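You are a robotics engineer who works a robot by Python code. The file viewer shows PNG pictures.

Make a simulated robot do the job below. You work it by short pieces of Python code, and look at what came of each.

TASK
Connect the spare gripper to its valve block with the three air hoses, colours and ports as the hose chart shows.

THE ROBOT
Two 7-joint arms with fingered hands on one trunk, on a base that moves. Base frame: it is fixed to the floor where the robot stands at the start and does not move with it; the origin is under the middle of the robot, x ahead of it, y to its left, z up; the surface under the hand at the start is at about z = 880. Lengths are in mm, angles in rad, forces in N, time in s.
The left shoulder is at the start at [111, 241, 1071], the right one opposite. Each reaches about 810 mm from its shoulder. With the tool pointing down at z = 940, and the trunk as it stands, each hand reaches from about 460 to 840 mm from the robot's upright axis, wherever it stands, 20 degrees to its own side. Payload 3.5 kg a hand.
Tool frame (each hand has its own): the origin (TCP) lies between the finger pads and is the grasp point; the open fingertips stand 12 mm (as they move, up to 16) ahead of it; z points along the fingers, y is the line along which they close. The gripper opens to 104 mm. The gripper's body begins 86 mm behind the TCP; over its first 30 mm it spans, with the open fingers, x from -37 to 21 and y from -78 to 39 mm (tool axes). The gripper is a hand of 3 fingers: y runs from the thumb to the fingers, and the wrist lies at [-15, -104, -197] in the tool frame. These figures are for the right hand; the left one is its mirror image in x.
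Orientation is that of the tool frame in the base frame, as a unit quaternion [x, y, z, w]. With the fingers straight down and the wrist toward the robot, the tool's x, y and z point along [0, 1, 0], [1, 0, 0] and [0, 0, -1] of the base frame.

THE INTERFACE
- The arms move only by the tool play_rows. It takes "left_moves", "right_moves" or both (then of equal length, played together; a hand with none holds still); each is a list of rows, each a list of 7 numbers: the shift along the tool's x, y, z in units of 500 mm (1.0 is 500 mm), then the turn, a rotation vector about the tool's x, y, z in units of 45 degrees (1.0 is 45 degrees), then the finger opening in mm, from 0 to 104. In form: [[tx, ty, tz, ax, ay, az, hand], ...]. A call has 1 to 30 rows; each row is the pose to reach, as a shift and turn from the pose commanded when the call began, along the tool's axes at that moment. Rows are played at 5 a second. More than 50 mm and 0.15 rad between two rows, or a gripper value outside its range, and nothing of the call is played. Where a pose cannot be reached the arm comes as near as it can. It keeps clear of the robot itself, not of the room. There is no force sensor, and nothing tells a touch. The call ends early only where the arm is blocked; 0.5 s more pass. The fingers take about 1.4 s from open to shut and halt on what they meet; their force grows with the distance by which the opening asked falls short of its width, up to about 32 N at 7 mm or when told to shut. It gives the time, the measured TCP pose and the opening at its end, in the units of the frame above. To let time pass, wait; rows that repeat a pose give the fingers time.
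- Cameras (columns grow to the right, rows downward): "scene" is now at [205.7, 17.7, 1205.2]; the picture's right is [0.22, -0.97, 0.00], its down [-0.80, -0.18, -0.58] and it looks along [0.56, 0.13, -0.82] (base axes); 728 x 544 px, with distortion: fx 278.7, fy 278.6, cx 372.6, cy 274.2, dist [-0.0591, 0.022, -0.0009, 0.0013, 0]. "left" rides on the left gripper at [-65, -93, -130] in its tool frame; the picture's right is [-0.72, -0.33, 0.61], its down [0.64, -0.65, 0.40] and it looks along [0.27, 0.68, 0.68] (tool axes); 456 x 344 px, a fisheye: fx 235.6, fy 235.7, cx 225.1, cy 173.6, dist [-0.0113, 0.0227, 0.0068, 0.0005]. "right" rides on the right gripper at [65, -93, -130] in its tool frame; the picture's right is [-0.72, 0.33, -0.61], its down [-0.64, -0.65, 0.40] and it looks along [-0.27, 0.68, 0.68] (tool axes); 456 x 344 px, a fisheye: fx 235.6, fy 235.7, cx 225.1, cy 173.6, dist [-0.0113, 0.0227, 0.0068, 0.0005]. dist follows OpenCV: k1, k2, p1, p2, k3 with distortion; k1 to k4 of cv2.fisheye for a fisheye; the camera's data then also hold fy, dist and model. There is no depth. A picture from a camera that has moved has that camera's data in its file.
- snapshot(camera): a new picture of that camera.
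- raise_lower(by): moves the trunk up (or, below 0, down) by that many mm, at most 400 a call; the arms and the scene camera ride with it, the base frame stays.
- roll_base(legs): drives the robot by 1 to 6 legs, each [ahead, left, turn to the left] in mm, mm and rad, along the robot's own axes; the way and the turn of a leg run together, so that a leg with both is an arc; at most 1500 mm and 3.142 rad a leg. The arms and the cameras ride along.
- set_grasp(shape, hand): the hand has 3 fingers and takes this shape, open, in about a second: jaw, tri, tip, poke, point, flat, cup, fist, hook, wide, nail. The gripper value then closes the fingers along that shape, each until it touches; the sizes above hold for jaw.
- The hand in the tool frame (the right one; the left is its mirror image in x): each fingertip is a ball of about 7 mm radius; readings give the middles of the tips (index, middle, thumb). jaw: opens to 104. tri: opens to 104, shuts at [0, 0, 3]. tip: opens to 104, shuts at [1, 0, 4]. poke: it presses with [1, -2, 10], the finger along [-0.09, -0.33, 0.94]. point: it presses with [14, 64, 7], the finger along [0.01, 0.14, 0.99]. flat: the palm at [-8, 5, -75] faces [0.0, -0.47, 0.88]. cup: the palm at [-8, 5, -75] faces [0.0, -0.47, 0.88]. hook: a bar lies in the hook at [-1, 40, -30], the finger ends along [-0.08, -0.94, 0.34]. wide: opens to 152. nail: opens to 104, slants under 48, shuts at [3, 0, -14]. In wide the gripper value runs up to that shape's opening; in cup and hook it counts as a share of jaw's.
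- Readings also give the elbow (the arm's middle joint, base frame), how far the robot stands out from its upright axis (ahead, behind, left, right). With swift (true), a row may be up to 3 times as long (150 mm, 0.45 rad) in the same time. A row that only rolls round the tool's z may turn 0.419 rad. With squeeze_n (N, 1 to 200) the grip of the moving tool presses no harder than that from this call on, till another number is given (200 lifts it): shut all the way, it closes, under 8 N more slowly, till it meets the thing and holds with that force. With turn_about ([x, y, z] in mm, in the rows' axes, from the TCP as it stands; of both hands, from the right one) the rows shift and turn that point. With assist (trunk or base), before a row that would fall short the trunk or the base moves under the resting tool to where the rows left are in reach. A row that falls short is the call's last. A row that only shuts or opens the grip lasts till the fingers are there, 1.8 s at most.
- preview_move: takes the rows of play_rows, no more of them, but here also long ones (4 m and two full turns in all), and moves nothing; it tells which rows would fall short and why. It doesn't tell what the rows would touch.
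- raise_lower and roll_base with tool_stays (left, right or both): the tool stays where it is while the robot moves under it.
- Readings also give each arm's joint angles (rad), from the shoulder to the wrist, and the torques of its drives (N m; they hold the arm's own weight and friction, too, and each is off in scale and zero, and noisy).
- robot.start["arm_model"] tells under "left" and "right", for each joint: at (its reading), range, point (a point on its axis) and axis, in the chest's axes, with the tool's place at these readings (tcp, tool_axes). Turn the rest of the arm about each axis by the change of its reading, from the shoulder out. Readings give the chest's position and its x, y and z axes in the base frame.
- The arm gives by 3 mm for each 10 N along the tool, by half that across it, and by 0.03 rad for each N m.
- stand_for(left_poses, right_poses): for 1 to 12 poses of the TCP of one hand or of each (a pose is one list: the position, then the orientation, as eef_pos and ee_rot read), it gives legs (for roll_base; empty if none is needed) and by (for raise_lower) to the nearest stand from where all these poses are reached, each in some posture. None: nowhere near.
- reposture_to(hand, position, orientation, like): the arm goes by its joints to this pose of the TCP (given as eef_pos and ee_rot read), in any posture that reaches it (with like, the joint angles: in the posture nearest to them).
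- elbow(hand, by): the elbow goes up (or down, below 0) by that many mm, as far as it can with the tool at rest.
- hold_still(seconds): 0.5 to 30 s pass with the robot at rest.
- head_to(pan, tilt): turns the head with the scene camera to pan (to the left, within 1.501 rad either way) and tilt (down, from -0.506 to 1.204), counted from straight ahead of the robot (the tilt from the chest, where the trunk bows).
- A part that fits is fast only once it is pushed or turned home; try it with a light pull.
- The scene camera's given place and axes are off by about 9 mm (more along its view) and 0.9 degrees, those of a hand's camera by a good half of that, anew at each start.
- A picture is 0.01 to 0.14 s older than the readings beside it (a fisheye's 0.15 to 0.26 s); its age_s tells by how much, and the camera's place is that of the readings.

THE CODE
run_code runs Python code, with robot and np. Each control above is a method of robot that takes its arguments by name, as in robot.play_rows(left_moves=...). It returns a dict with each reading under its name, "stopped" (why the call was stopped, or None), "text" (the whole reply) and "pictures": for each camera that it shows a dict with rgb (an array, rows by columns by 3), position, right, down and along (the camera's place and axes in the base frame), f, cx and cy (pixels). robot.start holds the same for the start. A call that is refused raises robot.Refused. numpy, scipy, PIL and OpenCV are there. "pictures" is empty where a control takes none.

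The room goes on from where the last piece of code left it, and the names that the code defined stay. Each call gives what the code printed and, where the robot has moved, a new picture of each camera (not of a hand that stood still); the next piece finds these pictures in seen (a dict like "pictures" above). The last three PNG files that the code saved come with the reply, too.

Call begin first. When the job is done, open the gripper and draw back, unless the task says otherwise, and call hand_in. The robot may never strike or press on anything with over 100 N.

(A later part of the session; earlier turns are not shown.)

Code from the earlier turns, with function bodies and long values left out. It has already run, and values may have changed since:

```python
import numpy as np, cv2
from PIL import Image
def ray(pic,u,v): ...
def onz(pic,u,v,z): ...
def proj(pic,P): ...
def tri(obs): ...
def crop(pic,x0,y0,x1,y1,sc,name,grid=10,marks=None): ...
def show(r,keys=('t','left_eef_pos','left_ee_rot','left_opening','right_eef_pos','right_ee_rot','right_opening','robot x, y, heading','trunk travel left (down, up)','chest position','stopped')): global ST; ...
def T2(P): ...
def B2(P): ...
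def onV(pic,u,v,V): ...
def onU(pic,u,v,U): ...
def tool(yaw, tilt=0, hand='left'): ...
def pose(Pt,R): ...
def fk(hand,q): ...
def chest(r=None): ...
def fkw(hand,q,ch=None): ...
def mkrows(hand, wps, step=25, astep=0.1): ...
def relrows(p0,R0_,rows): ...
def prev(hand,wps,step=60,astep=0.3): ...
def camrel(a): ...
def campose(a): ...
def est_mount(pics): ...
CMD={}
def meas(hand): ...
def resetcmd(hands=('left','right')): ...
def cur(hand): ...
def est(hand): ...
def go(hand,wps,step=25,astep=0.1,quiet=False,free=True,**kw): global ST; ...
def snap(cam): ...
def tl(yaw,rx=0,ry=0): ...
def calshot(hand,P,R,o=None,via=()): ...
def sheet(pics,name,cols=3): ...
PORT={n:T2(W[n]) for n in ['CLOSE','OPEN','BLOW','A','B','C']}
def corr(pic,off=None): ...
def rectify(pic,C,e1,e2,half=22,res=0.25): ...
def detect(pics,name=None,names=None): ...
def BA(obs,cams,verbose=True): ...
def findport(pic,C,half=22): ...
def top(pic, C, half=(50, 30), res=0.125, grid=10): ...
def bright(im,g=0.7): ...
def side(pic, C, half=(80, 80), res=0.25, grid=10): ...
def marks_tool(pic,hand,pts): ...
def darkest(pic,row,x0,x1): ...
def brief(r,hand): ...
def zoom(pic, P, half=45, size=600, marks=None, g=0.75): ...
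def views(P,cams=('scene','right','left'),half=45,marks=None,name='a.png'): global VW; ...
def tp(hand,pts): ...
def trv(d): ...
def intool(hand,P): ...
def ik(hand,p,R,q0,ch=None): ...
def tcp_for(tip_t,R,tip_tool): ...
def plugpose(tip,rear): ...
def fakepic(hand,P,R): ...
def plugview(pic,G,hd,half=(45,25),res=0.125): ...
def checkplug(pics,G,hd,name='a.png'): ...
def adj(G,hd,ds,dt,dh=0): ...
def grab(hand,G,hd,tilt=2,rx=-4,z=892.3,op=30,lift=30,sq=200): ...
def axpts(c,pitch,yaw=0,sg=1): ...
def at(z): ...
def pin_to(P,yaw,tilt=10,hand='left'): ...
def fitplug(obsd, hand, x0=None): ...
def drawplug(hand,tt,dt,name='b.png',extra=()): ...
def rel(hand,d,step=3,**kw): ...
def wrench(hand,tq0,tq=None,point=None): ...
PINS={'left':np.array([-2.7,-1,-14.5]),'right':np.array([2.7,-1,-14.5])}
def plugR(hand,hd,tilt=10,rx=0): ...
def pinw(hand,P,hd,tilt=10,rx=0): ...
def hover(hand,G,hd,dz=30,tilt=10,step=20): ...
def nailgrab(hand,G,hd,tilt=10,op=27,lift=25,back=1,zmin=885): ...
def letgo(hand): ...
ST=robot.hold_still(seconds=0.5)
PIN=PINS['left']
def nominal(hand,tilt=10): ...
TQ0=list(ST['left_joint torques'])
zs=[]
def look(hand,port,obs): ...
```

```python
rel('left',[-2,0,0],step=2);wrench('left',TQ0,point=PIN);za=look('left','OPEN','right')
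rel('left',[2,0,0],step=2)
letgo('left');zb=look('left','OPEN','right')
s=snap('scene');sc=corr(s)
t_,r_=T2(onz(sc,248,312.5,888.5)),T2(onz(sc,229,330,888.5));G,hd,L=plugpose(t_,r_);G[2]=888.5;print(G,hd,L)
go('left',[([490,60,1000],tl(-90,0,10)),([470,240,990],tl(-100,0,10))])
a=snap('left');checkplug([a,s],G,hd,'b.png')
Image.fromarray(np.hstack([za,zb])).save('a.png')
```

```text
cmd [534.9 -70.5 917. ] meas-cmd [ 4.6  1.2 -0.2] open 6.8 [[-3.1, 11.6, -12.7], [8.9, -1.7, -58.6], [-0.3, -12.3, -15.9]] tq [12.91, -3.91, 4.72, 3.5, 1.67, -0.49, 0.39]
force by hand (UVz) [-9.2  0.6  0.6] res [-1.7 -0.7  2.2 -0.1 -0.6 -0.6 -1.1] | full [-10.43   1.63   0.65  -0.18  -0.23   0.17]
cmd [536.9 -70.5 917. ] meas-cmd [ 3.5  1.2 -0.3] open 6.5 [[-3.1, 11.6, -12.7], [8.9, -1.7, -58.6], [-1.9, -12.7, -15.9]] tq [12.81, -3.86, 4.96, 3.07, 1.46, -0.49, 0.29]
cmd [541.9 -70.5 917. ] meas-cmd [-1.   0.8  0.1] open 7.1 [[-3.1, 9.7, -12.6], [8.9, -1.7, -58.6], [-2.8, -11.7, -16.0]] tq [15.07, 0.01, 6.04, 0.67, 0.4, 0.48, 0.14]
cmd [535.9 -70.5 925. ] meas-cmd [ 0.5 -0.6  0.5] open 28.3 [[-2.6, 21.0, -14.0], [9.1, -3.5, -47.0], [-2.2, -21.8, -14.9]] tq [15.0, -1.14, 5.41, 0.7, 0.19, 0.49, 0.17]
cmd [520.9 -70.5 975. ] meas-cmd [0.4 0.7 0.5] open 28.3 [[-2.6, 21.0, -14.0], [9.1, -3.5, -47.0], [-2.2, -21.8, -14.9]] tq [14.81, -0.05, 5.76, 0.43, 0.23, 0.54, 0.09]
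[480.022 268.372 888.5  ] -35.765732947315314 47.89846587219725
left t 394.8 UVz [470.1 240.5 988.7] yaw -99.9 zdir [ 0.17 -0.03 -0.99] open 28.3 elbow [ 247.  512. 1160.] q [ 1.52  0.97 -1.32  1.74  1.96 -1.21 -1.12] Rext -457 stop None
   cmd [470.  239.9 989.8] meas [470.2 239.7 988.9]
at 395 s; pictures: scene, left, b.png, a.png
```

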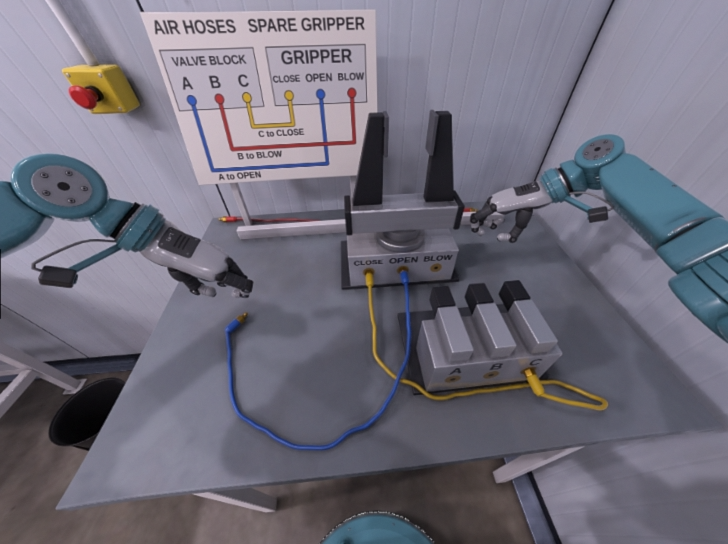

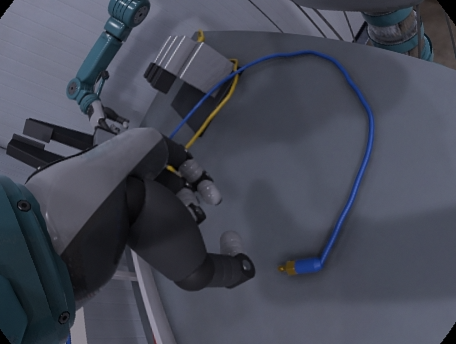

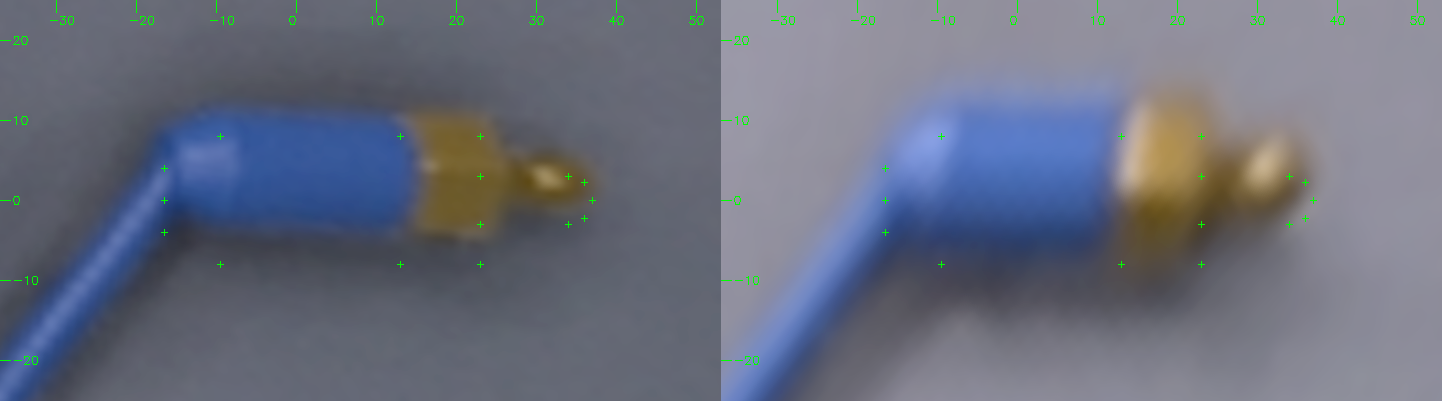

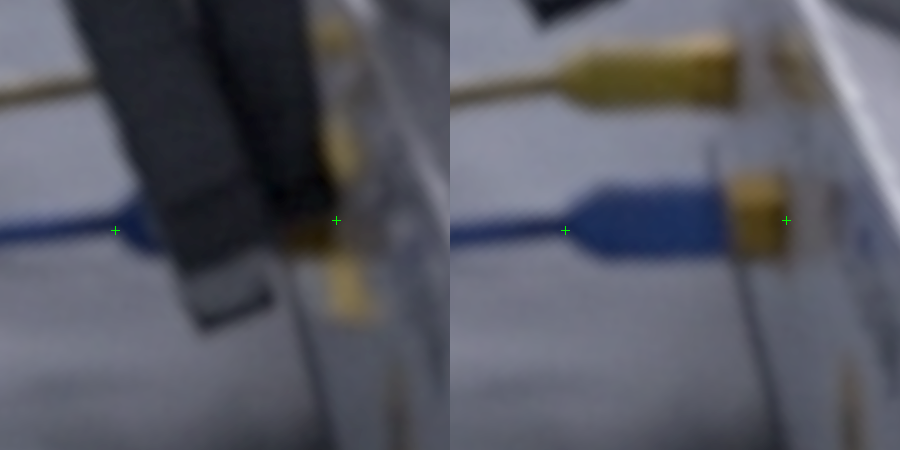

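```python
G,hd=adj(G,hd,-0.5,3.7,-2)
r=prev('left',[pinw('left',G+[0,0,30],hd),pinw('left',G,hd)])
if 'every row' in r['text']: hover('left',G,hd)
```

```text
3 every row is in reach
left fingertips at the last pose, as now bent (base frame): [[416.0, 331.0, 888.0], [432.0, 351.0, 923.0], [436.0, 369.0, 889.0]]
left t 396.2 UVz [484.8 268.3 904.9] yaw -127.9 zdir [ 0.14 -0.11 -0.98] open 28.3 elbow [ 275.  478. 1125.] q [ 1.4   0.8  -1.36  1.33  2.04 -1.47 -1.83] Rext -457 stop None
   cmd [484.5 268.3 904.8] meas [484.5 267.9 905.1]
at 397 s; pictures: scene, left, a.png
```

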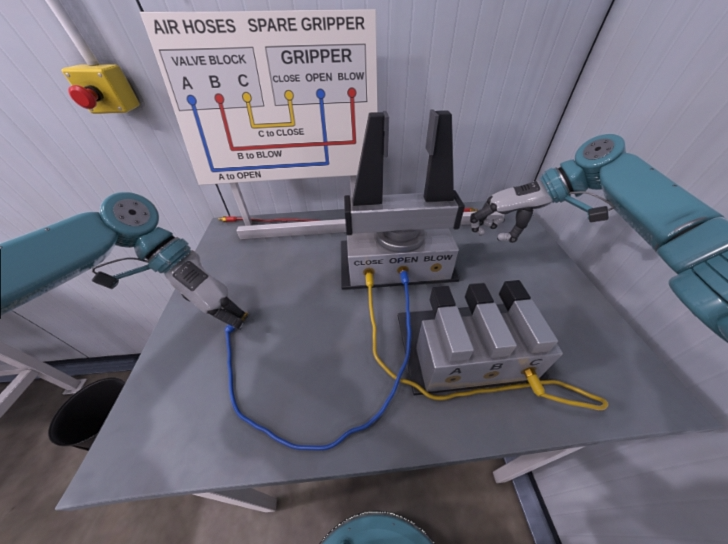

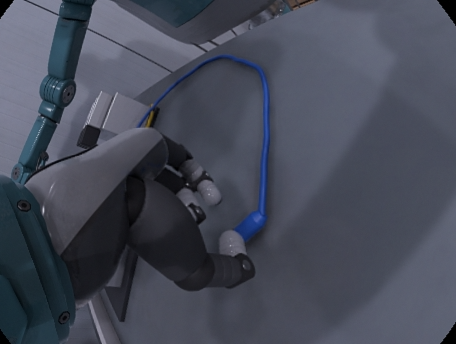

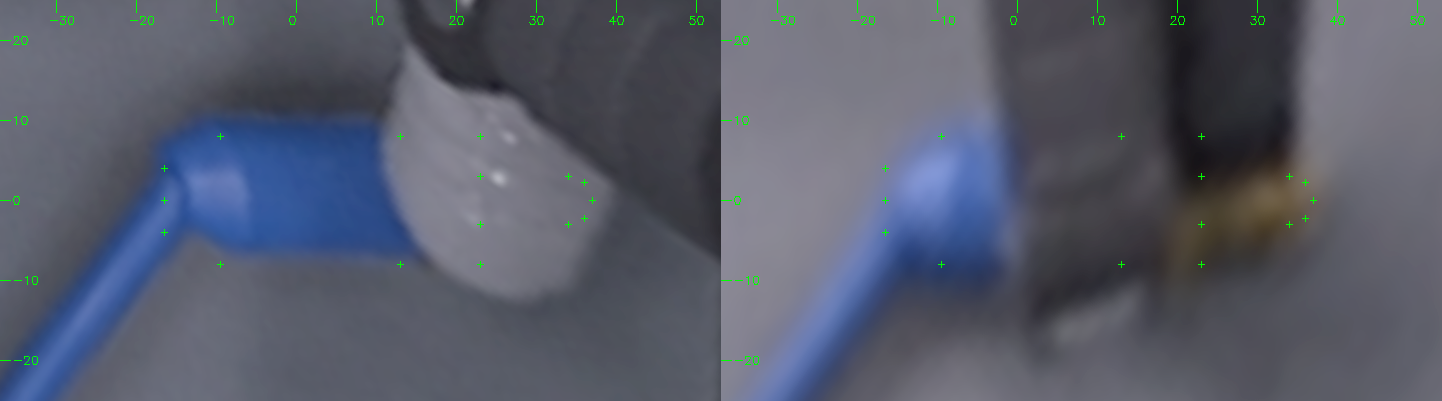

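```python
G,hd=adj(G,hd,0,1.3,-1.5)
nailgrab('left',G,hd,back=1.5)
go('left',[pinw('left',[450,200,975],-15)],step=18)
go('right',[([540,-280,1040],tl(72,-12)),([440,-275,1040],tl(75,-12))])
r=robot.roll_base(legs=[[-130,10,0]],tool_stays='both');show(r);resetcmd();brief(r,'left');brief(r,'right')
```

```text
889.5 [481.2 273.  888.5] force by hand (UVz) [ 0.3 -0.  -0.4] res [-0.4  0.   0.4  0.  -0.1  0.2  0.7] | full [ 0.52  0.02 -0.48 -0.02  0.05 -0.06]
888.0 [481.  272.9 887.8] force by hand (UVz) [ 0.3  0.2 -1.2] res [ 0.6  0.8 -0.8  0.8  0.   0.6  0.9] | full [ 2.72  0.14 -1.68 -0.05  0.48 -0.27]
886.5 [480.6 273.2 887.8] force by hand (UVz) [ 0.5  1.3 -3. ] res [-0.4  0.1  0.1 -1.   0.5  0.2  0.4] | full [-0.69  1.02 -2.52  0.14 -0.25  0.06]
10.8 [[-4.3, 11.6, -13.6], [7.6, -3.8, -52.5], [-2.6, -14.9, -16.3]]
left t 404.7 UVz [485.8 270.  900.2] yaw -129.3 zdir [ 0.13 -0.11 -0.98] open 8.8 elbow [ 280.  471. 1122.] q [ 1.38  0.78 -1.34  1.3   2.02 -1.5  -1.86] Rext -457 stop None
   cmd [484.9 269.5 899.3] meas [485.4 269.1 899.8]
8.8 [[-4.1, 9.8, -14.6], [8.8, -2.0, -58.3], [-2.8, -13.5, -15.9]]
left t 406.4 UVz [454.8 198.6 962.2] yaw -104.7 zdir [ 0.17 -0.05 -0.98] open 8.8 elbow [ 259.  497. 1141.] q [ 1.46  0.9  -1.34  1.78  1.9  -1.15 -1.1 ] Rext -457 stop None
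   cmd [454.8 197.7 961.3] meas [454.8 197.7 962.4]
right t 408.6 UVz [ 439.2 -272.  1040.6] yaw 74.8 zdir [ 0.05  0.2  -0.98] open 29.1 elbow [ 156. -484. 1149.] q [ 1.14  1.28 -0.8   1.72  2.14 -1.3  -0.96] Rext -550 stop None
   cmd [ 439.8 -274.2 1040.2] meas [ 439.3 -272.7 1040.5]
t: 412.0 | left_eef_pos: [411.1, 273.0, 962.2] | left_ee_rot: [0.995, -0.043, 0.087, 0.002] | left_opening: 8.6 | right_eef_pos: [476.4, -192.5, 1040.9] | right_ee_rot: [0.045, 0.994, 0.103, 0.003] | right_opening: 29.1 | robot x, y, heading: [-150.0, 25.8, 0.171] | trunk travel left (down, up): [-286.0, 468.0] | chest position: [-104.5, 33.3, 1192.7] | stopped: None
left t 412.0 UVz [452.3 197.5 962.2] yaw -104.9 zdir [ 0.17 -0.04 -0.98] open 8.6 elbow [ 200.  406. 1153.] q [ 1.55  0.48 -1.35  0.98  1.98 -1.34 -1.47] Rext -475 stop None
right t 412.0 UVz [ 435.7 -272.3 1040.9] yaw 74.8 zdir [ 0.05  0.2  -0.98] open 29.1 elbow [ 144. -390. 1147.] q [ 1.43  0.8  -0.86  0.96  1.91 -1.56 -1.17] Rext -475 stop None
at 412 s; pictures: scene, right, left, a.png
```

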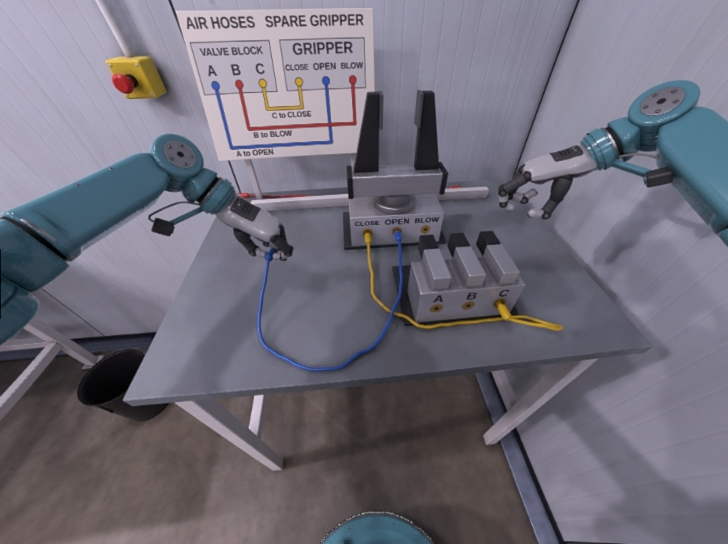

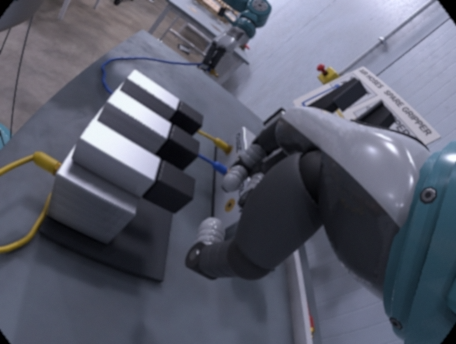

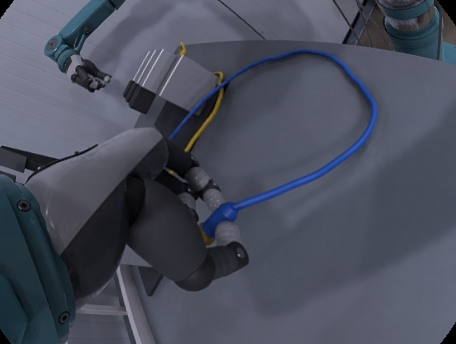

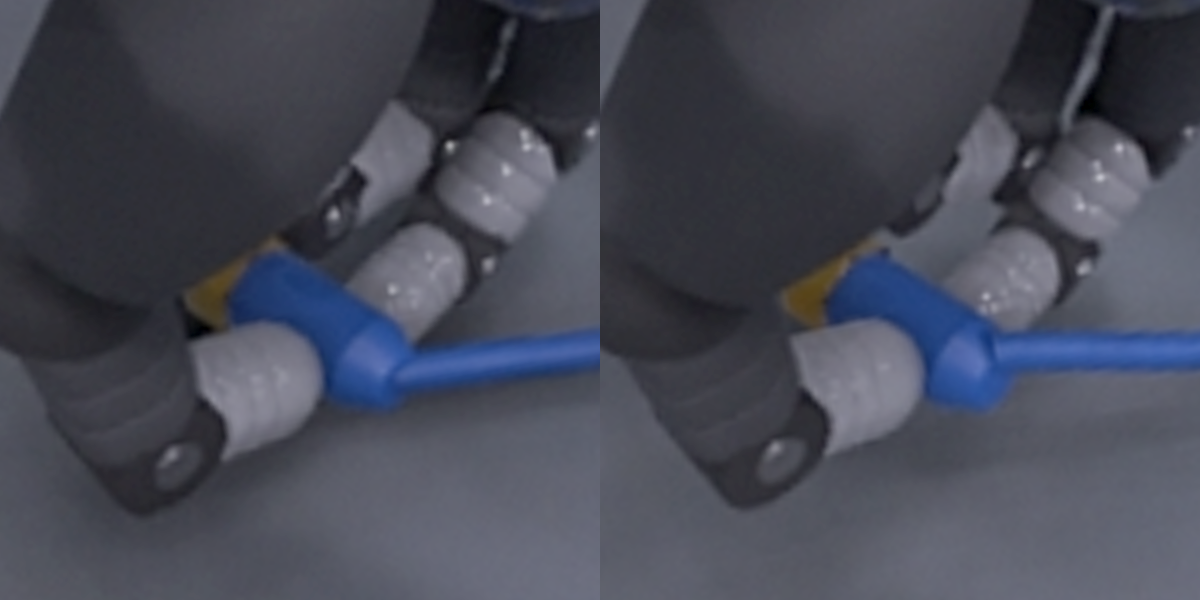

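```python
def Rext(r=None):
    r=r or ST;b=T2(list(r['robot x, y, heading'][:2])+[0]);return b[1]-r['stands out'][3]
def gor(wps,step=20,astep=0.1,lim=-515,**kw):
    rows=mkrows('right',wps,step,astep)
    for i in range(0,len(rows),2):
        e0=Rext();ch=rows[i:i+2]
        r=go('right',[(T2(p),R,o) for p,R,o in ch],step=50,astep=0.15,quiet=True,**kw)
        if np.linalg.norm(CMD['right'][0]-ch[-1][0])>6: print('fell short');break
        if Rext()<lim and Rext()<e0: print('WALL GUARD',Rext());break
    else:
        brief(ST,'right');return True
    brief(ST,'right');return False
gor([([392,-268,1030],tl(75,-12))])
wp=[pinw('left',[400,70,990],0),pinw('left',[290,-10,985],0),pinw('left',[255,-104,960],0),pinw('left',PORT['A']+[-60,0,0],0)]
r=prev('left',wp+[pinw('left',PORT['A']+[-10,0,0],0)])
if 'every row' in r['text']: go('left',wp,step=16)
ST=robot.head_to(pan=-0.25,tilt=0.9)
```

```text
right t 413.6 UVz [ 391.3 -268.4 1029.6] yaw 75.0 zdir [ 0.05  0.2  -0.98] open 29.1 elbow [ 100. -426. 1128.] q [ 1.27  0.96 -0.8   1.28  1.97 -1.47 -1.07] Rext -498 stop None
10 every row is in reach
left fingertips at the last pose, as now bent (base frame): [[325.0, -59.0, 928.0], [327.0, -47.0, 974.0], [321.0, -36.0, 929.0]]
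left t 419.6 UVz [ 266.5 -103.3  915.7] yaw -90.2 zdir [ 0.17  0.   -0.98] open 8.2 elbow [ 216.  278. 1141.] q [ 1.56  0.05 -1.66  1.61  1.22 -0.84  0.02] Rext -497 stop None
   cmd [ 266.9 -104.   915.6] meas [ 267.1 -103.1  915.8]
at 421 s; pictures: scene, right, left
```

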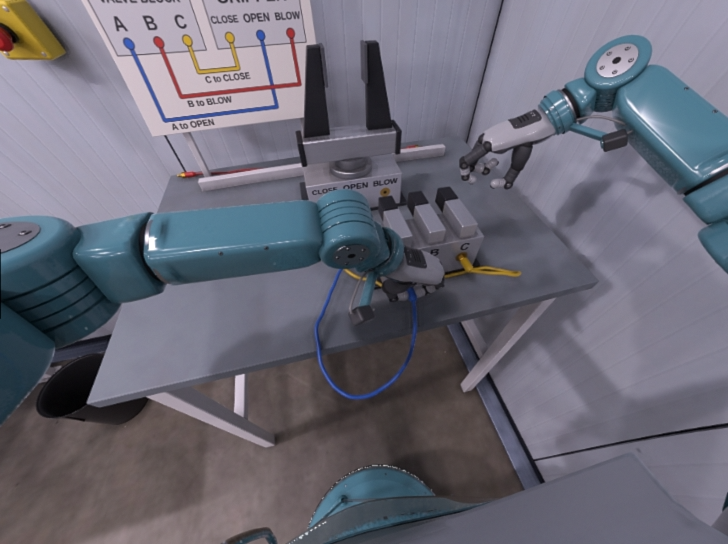

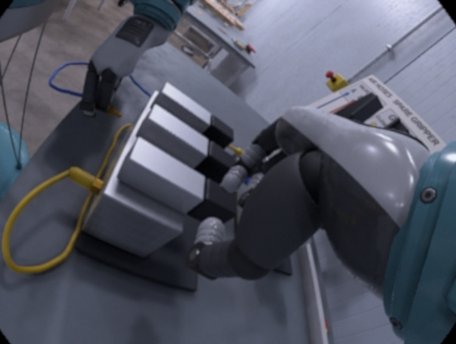

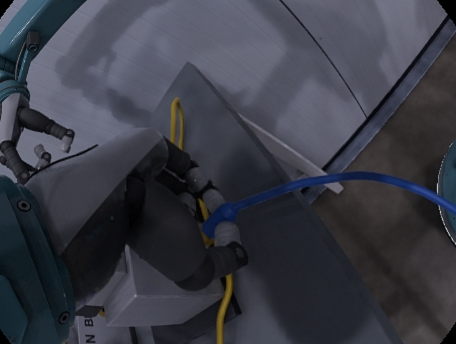

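```python
go('left',[pinw('left',PORT['A']+[-48,0,0],0)],step=6)
ST=robot.hold_still(seconds=0.5);PIN=PINS['left']
views(PORT['A']+[-30,0,0],marks=[PORT['A']],half=40)
tt,dt=nominal('left');drawplug('left',tt,dt,'a.png');print(ST['left_fingertips'])
a=VW['right'][0];Image.fromarray(np.hstack([zoom(a,PORT[n]+[-20,0,0],30,400,marks=[PORT[n],PORT[n]+[-39.5,0,0]])[0] for n in('A','B','C')])).save('b.png')
```

```text
left t 421.5 UVz [ 278.7 -106.4  915.1] yaw -90.2 zdir [ 0.17  0.   -0.98] open 8.2 elbow [ 222.  275. 1140.] q [ 1.55  0.04 -1.65  1.56  1.26 -0.84 -0.04] Rext -497 stop None
   cmd [ 278.8 -105.1  915.3] meas [ 279.  -105.5  915.1]
[[-3.1, 9.6, -14.1], [8.0, -1.5, -58.7], [-1.8, -14.3, -14.9]]
at 422 s; pictures: scene, left, a.png, b.png
```

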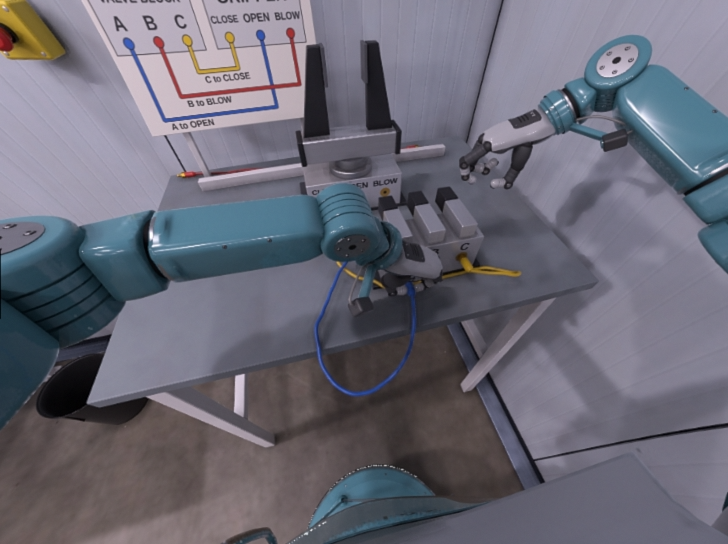

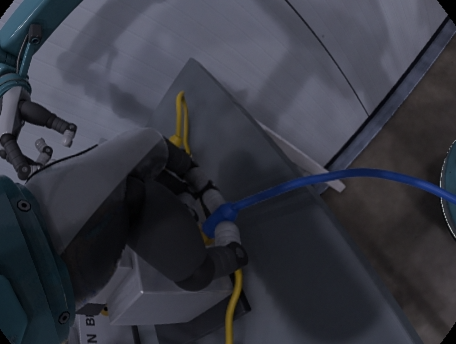

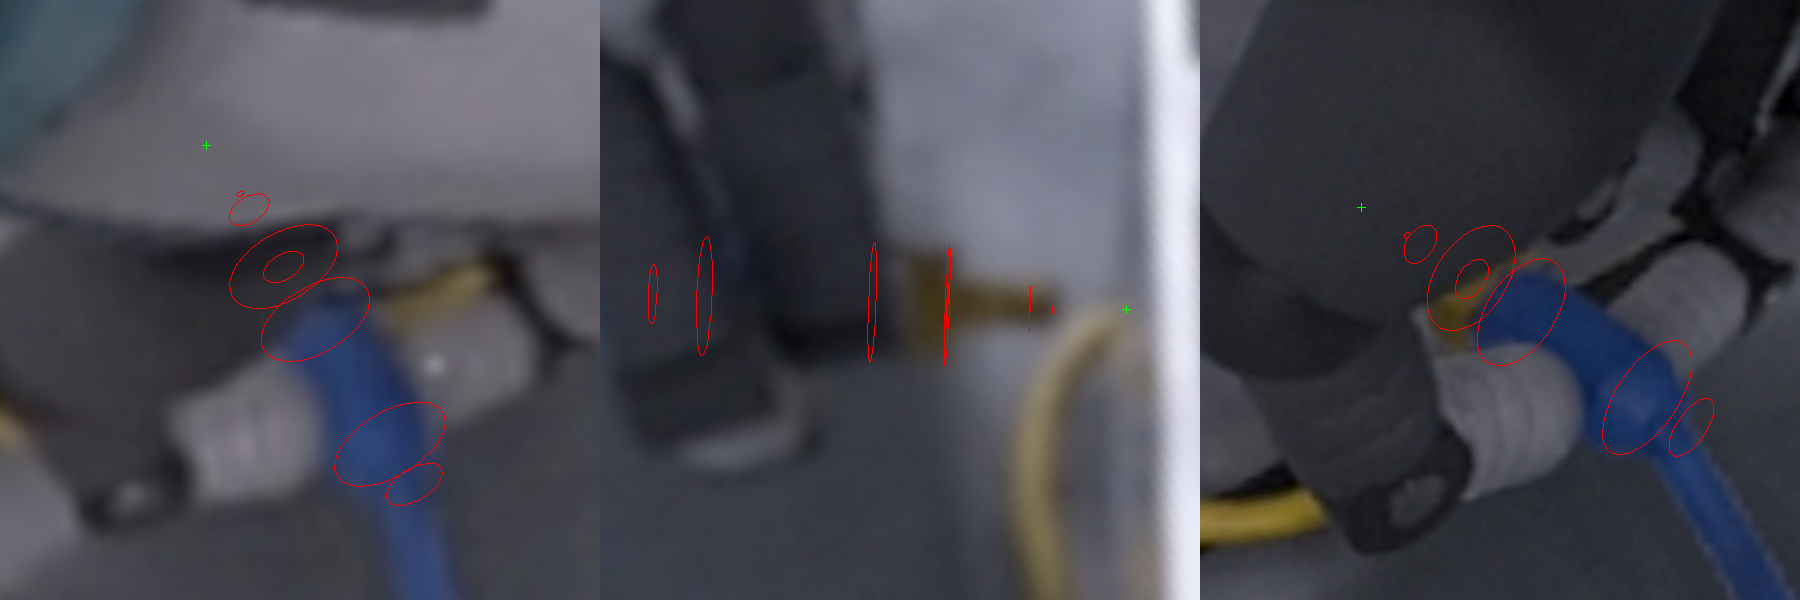

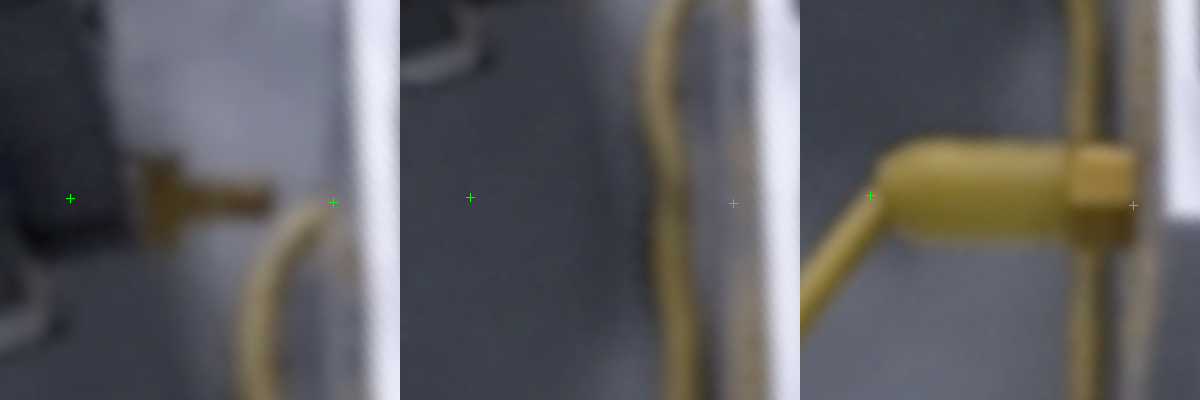

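```python
tt,dt=fitplug(dict(scene=[(46.5,373,442),(None,322,325)],right=[(0,460,309),(14,353,308)],left=[(46.5,432,402),(None,312,305)]),'left')
drawplug('left',tt,dt);print(PORT['A'])
```

```text
tip [ 312.8 -106.3  930.2] +- [0.3 0.6 0.6] yaw,pitch [-4.3  2.2] +- [1.1 1.3] res [ 0.5  0.5 -0.8  0.   0.6  0.4 -0.6 -0.1 -0.   0.5]
in tool [36.   0.8 -8.9] [0.988 0.072 0.136]
[ 321.484 -103.915  929.19 ]
at 422 s; pictures: b.png
```

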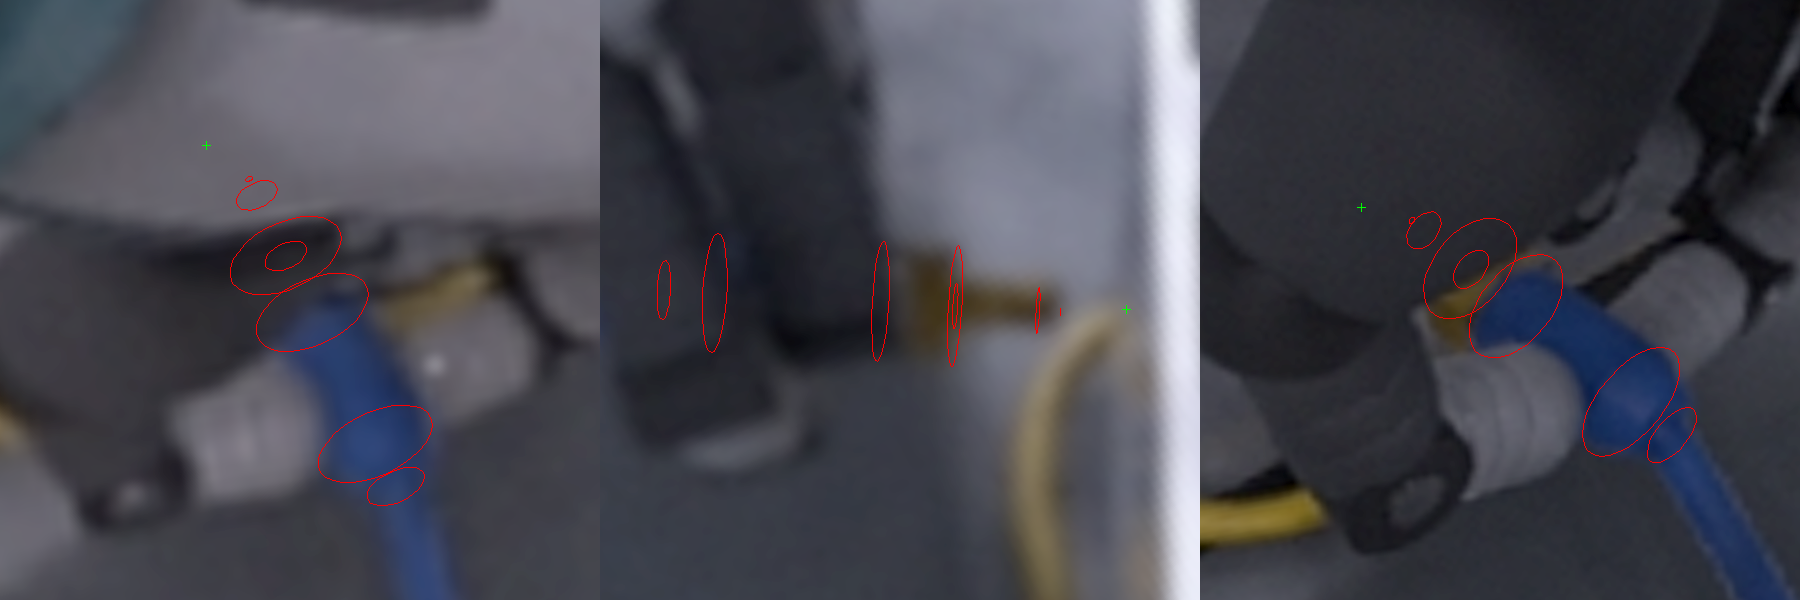

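```python
RI=tl(-88,0,9.5)
go('left',[(tcp_for(PORT['A']+[-5,0,0],RI,tt),RI)],step=3,quiet=True)
TQ0=list(ST['left_joint torques']);z0=look('left','A','right')
rel('left',[8,0,0],step=2.5);wrench('left',TQ0,point=PIN);z1=look('left','A','right')
rel('left',[3,0.3,1.0],step=1.5);wrench('left',TQ0,point=PIN);ST=robot.hold_still(seconds=0.5);z2=look('left','A','right')
Image.fromarray(np.hstack([z0,z1,z2,look('left','A','scene')])).save('a.png')
```

```text
cmd [ 290.6 -104.5  914.3] meas-cmd [-1.9 -1.3  0.9] open 8.2 [[-3.1, 9.6, -14.1], [8.0, -1.5, -58.7], [-1.8, -14.3, -14.9]] tq [13.13, -0.79, 6.05, 0.49, -0.05, 0.65, 0.08]
force by hand (UVz) [-0.1 -0.   0.3] res [-1.2  1.8  0.2  1.6 -1.   0.3  1.1] | full [ 2.53 -3.84  0.23  0.75  0.56 -0.32]
cmd [ 293.6 -104.2  915.3] meas-cmd [-2.  -0.2 -0.3] open 8.2 [[-3.1, 9.6, -14.1], [8.0, -1.5, -58.7], [-2.7, -13.0, -15.1]] tq [13.78, 0.44, 6.31, -0.63, -0.53, 0.53, 0.04]
force by hand (UVz) [2.5 0.7 0.6] res [-0.8  1.9 -0.2  1.9 -0.8  0.6  0. ] | full [ 5.23 -3.54  0.5   0.82  0.55 -0.25]
at 426 s; pictures: scene, left, a.png
```

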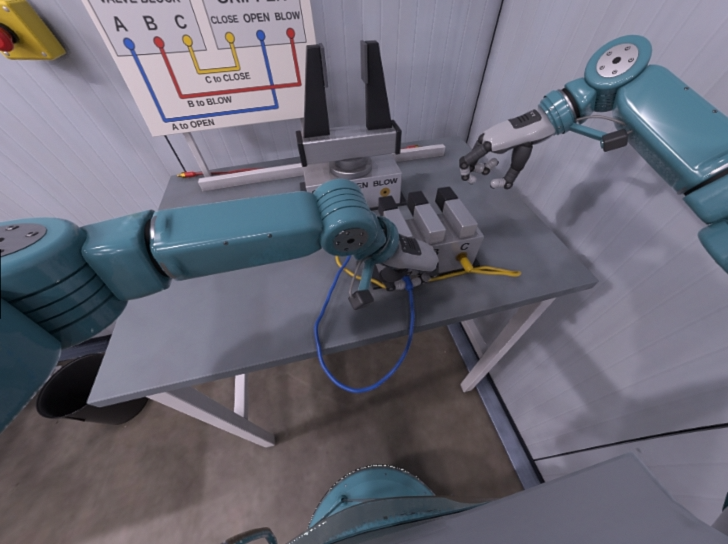

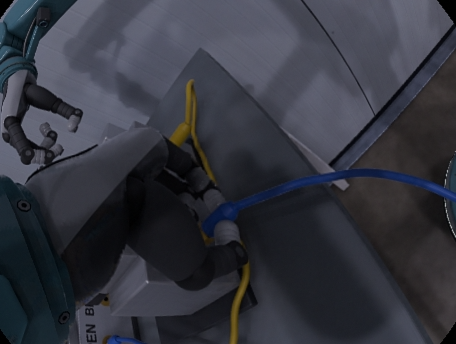

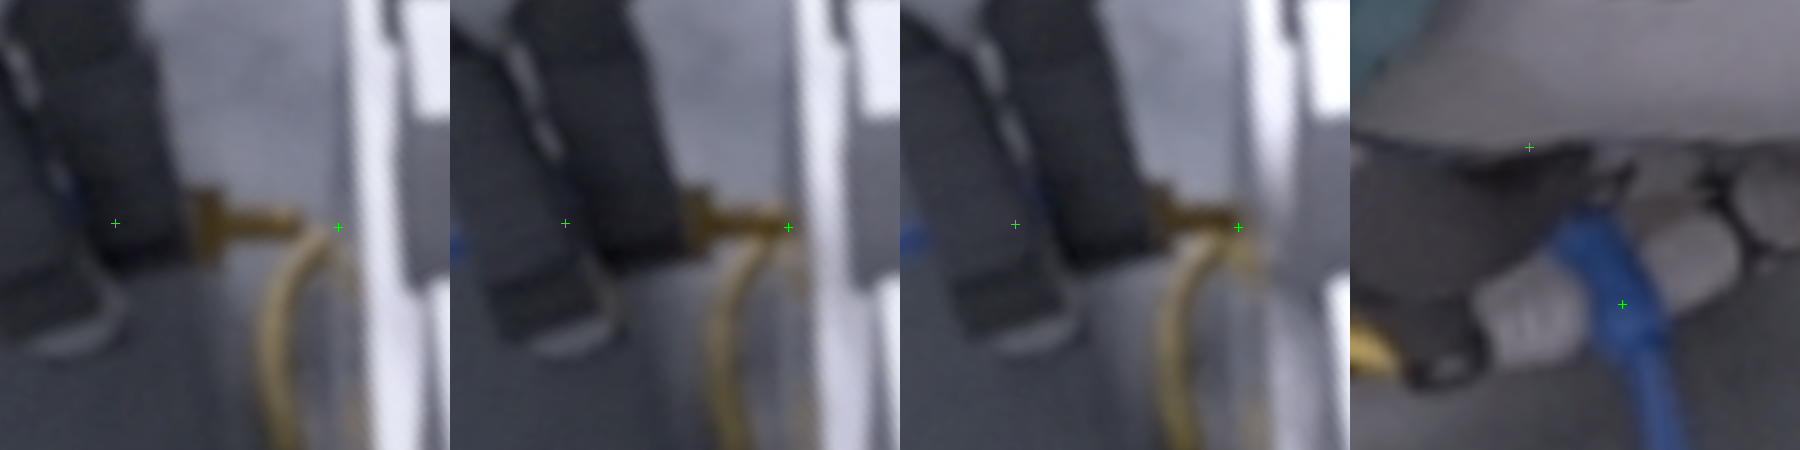

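```python
zs=[]
for d in ([4,0.3,0],[4,0.5,0],[4,1,0.5],[3,1,0]):
    rel('left',d,step=1.5);ST=robot.hold_still(seconds=0.5);F=wrench('left',TQ0,point=PIN);zs.append(look('left','A','right'))
    if F[0]>19: break
Image.fromarray(np.hstack(zs)).save('a.png')
```

```text
cmd [ 297.6 -103.9  915.3] meas-cmd [-2.1 -0.5 -0.4] open 7.4 [[-4.3, 9.8, -14.1], [8.0, -1.5, -58.7], [-2.8, -13.2, -15.9]] tq [14.22, 0.66, 6.64, -0.98, -0.63, 0.63, -0.01]
force by hand (UVz) [3.2 0.2 0.6] res [-1.2  0.7  0.6  1.1 -0.6  0.  -0.5] | full [ 4.6  -1.65  0.51  0.35  0.29 -0.12]
cmd [ 301.6 -103.4  915.3] meas-cmd [-4.7 -1.4  0.7] open 7.3 [[-4.3, 9.8, -14.1], [8.0, -1.5, -58.7], [-2.8, -13.2, -15.9]] tq [15.67, 3.69, 6.92, -2.14, -1.52, 0.61, -0.09]
force by hand (UVz) [8.  1.1 1.2] res [-1.1  0.6  0.5  1.4 -0.7  0.  -0.9] | full [ 9.7  -0.87  1.02  0.35  0.34 -0.13]
cmd [ 305.6 -102.4  915.8] meas-cmd [-7.8 -2.3  0.8] open 7.3 [[-4.3, 9.8, -14.1], [8.0, -1.5, -58.7], [-2.8, -13.2, -15.9]] tq [16.51, 5.89, 7.3, -4.14, -2.08, 0.57, -0.22]
force by hand (UVz) [12.   2.5  1.8] res [-1.  -0.6  0.8  1.  -0.9 -0.5 -0.7] | full [12.99  2.51  1.58 -0.04  0.23 -0.12]
cmd [ 308.6 -101.4  915.8] meas-cmd [-7.3 -2.8  0.1] open 7.3 [[-4.3, 9.8, -14.1], [8.0, -1.5, -58.7], [-2.8, -13.2, -15.9]] tq [16.7, 5.68, 6.73, -4.47, -1.99, 0.24, -0.2]
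force by hand (UVz) [10.7  3.8  1.9] res [-0.8  0.2  0.4  1.9 -0.8 -0.  -1.7] | full [12.71  1.91  1.64  0.33  0.42 -0.13]
at 432 s; pictures: scene, left, a.png
```

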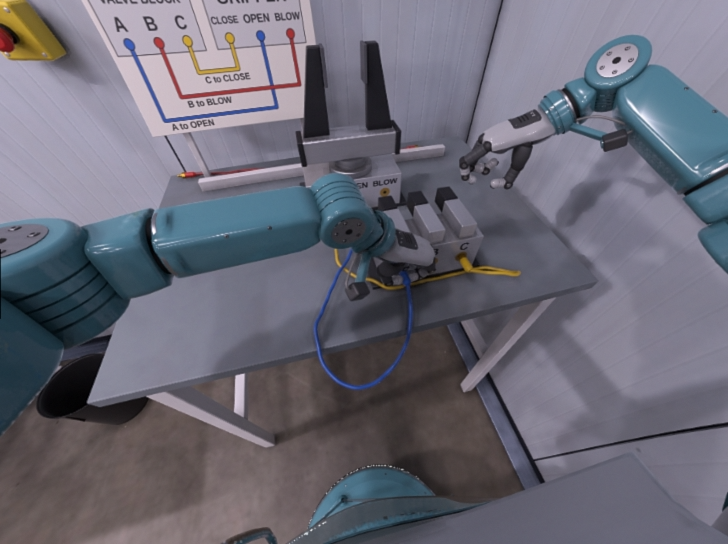

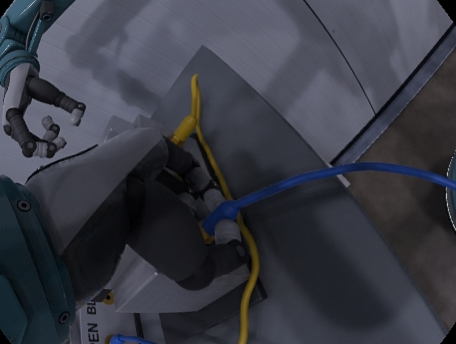

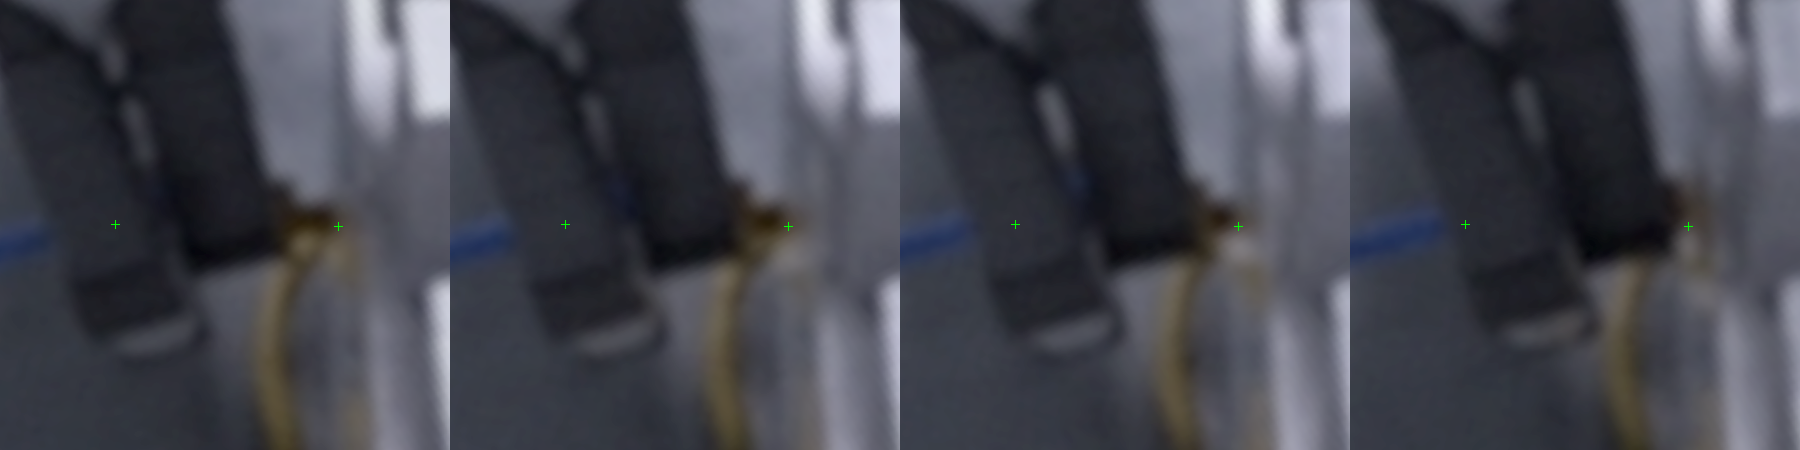

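```python
zs=[]
for d in ([2.5,0,0],[2.5,0,0]):
    rel('left',d,step=1.5);ST=robot.hold_still(seconds=0.5);F=wrench('left',TQ0,point=PIN)
    if F[0]>17: break
zs.append(look('left','A','right'))
dv=-(T2(meas('left')[0])-T2(CMD['left'][0]))
rel('left',[-dv[0]-1,-2,-0.5],step=2);wrench('left',TQ0,point=PIN)
rel('left',[-6.5,0,0],step=2);ST=robot.hold_still(seconds=0.5);wrench('left',TQ0,point=PIN);zs.append(look('left','A','right'))
Image.fromarray(np.hstack(zs)).save('a.png')
```

```text
cmd [ 311.1 -101.4  915.8] meas-cmd [-9.  -2.8  0.9] open 7.3 [[-4.3, 9.8, -14.1], [8.0, -1.5, -58.7], [-2.8, -13.2, -15.9]] tq [16.42, 5.88, 6.64, -4.35, -2.2, 0.36, -0.22]
force by hand (UVz) [12.   3.4  1.7] res [-0.5 -0.7  0.4  2.  -1.3 -0.4 -1.5] | full [14.02  2.52  1.31  0.09  0.46 -0.21]
cmd [ 313.6 -101.4  915.8] meas-cmd [-10.9  -2.9  -0.2] open 7.3 [[-4.3, 9.8, -14.1], [8.0, -1.5, -58.7], [-2.8, -13.2, -15.9]] tq [16.8, 6.31, 6.88, -5.75, -2.7, 0.59, -0.3]
force by hand (UVz) [15.3  1.7  0.3] res [-0.5 -1.9  0.9  1.2 -1.3 -1.  -1.7] | full [15.99  3.33 -0.09 -0.41  0.19 -0.08]
cmd [ 301.9 -103.4  915.3] meas-cmd [-0.8 -0.8 -0.1] open 7.8 [[-4.3, 9.8, -14.1], [8.0, -1.5, -58.7], [-2.1, -13.0, -16.5]] tq [12.57, -0.07, 5.06, 0.59, 0.19, 0.21, 0.05]
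force by hand (UVz) [-1.2  2.1 -0.7] res [-1.4  1.1  0.6  2.  -1.9 -0.2  1.7] | full [ 2.08 -1.15 -0.91  0.58  0.76 -0.5 ]
cmd [ 295.4 -103.4  915.3] meas-cmd [ 5.2  1.1 -0.6] open 7.7 [[-4.3, 9.8, -14.1], [8.0, -1.5, -58.7], [-1.7, -12.2, -16.5]] tq [10.28, -3.61, 4.66, 4.27, 1.52, 0.34, 0.38]
force by hand (UVz) [-10.    1.4   0.7] res [-1.1  1.6  0.2  2.3 -1.8  0.1  1.6] | full [-6.32 -2.72  0.51  0.78  0.83 -0.5 ]
at 437 s; pictures: scene, a.png
```

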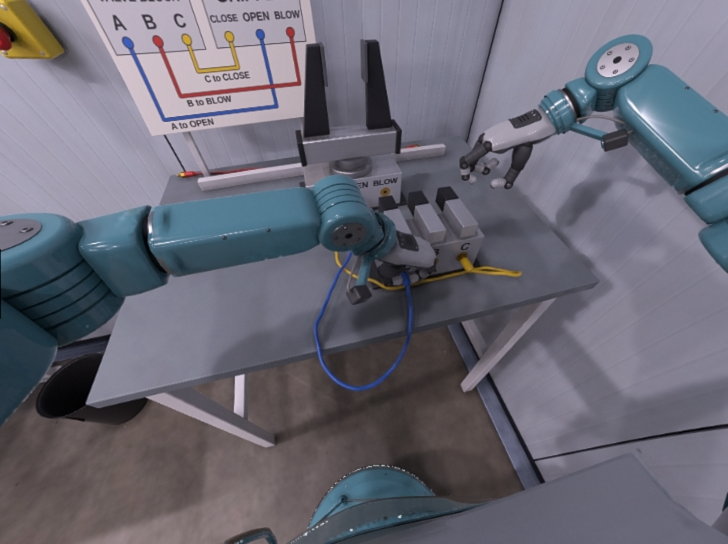

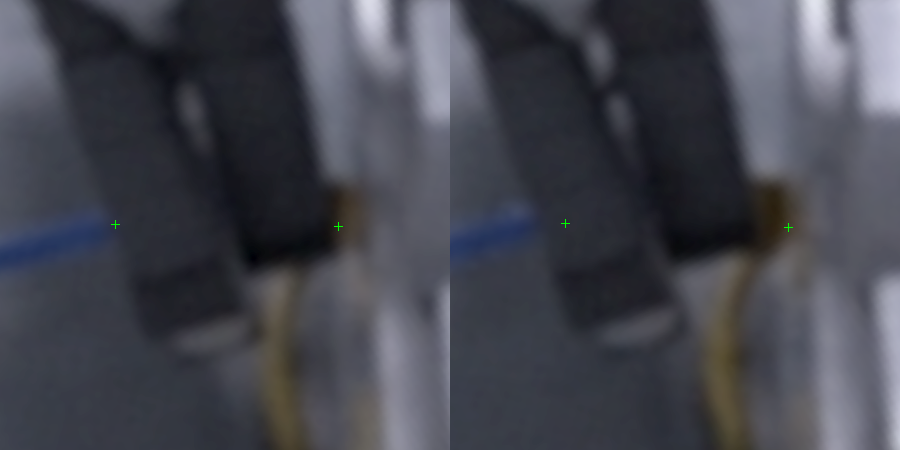

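```python
rel('left',[2,0,0],step=2)
letgo('left');ST=robot.hold_still(seconds=0.5);Image.fromarray(look('left','A','right')).save('a.png')
go('left',[([260,0,1060],tl(-90,0,10)),([260,200,1060],tl(-100,-10,0))])
s=snap('scene');a=snap('left');b=snap('right')
```

```text
cmd [ 297.4 -103.4  915.3] meas-cmd [ 3.3  1.3 -0.3] open 7.6 [[-4.3, 9.8, -14.1], [8.0, -1.5, -58.7], [-0.6, -11.7, -16.4]] tq [10.49, -3.92, 5.36, 3.05, 1.17, 0.44, 0.27]
cmd [ 302.4 -103.4  915.3] meas-cmd [-1.6  0.2 -0.3] open 7.7 [[-4.3, 9.8, -14.1], [8.0, -1.5, -58.7], [-2.1, -13.3, -15.8]] tq [12.73, -0.6, 5.28, 0.85, 0.03, 0.4, 0.11]
cmd [ 296.4 -103.4  923.3] meas-cmd [ 0.1  1.  -0.6] open 28.3 [[-2.7, 22.7, -14.2], [8.5, -3.1, -46.8], [-2.4, -22.0, -15.2]] tq [13.38, 0.13, 6.31, 0.53, -0.03, 0.51, 0.16]
cmd [ 281.4 -103.4  973.3] meas-cmd [-0.4  1.   0.8] open 28.3 [[-1.3, 20.8, -13.8], [8.5, -3.1, -46.8], [-2.4, -22.0, -15.2]] tq [12.65, 0.22, 6.15, -0.03, -0.06, 0.67, 0.09]
left t 446.1 UVz [ 257.4  202.3 1057.6] yaw -100.2 zdir [-0.03 -0.17 -0.98] open 28.2 elbow [ 105.  531. 1168.] q [ 1.54  1.01 -1.21  1.93  2.18 -1.25 -0.86] Rext -498 stop None
   cmd [ 259.4  200.6 1059.5] meas [ 256.9  203.1 1057.7]
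at 446 s; pictures: scene, left, a.png
```

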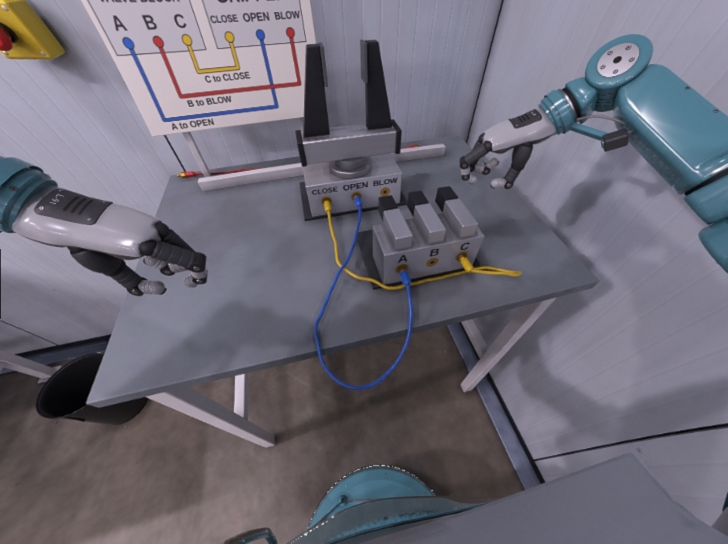

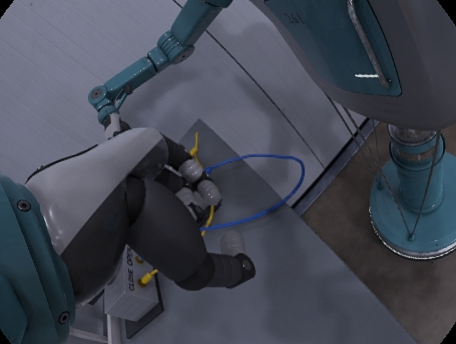

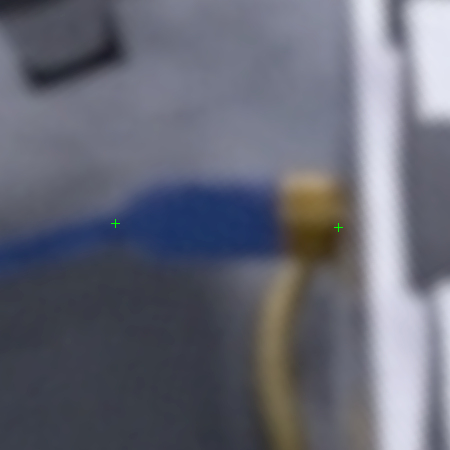

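```python
P,e=tri([(corr(s),355,388),(corr(a),303,162)]);print('loop',T2(P),e)
go('left',[([260,260,960],tl(-135,-15,0))]);ST=robot.hold_still(seconds=0.5);a1=snap('left')
go('left',[([200,330,960],tl(-120,-25,0))]);ST=robot.hold_still(seconds=0.5);a2=snap('left')
print(T2(ST['chest position']),T2(list(ST['robot x, y, heading'][:2])+[0]),T2(a1['position']),T2(a2['position']))
bV=T2(ST['chest position'])[1]
Image.fromarray(np.hstack([bright(side(p_,[30,bV,950],(250,350),0.8,50)) for p_ in (a,a1,a2)])).save('a.png')
```

```text
loop [150.802  24.216 865.317] [1.3765051357400526, 1.3765051357400695]
left t 448.0 UVz [258.8 260.1 960.3] yaw -135.0 zdir [-0.19 -0.19 -0.96] open 28.2 elbow [ 137.  497. 1123.] q [ 1.36  0.84 -1.26  1.5   2.24 -1.72 -1.65] Rext -497 stop None
   cmd [259.9 260.  960. ] meas [259.4 260.2 960.1]
left t 449.8 UVz [200.6 326.7 959.7] yaw -120.0 zdir [-0.21 -0.37 -0.91] open 28.2 elbow [  38.  564. 1135.] q [ 1.19  1.23 -1.23  1.68  2.46 -1.58 -1.73] Rext -498 stop None
   cmd [200.1 329.5 959.9] meas [200.7 326.7 959.6]
[ -97.084   50.628 1192.4  ] [-143.438   51.49     0.   ] [ 300.953  394.225 1060.324] [ 213.903  481.054 1037.241]
at 450 s; pictures: scene, left, a.png
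```

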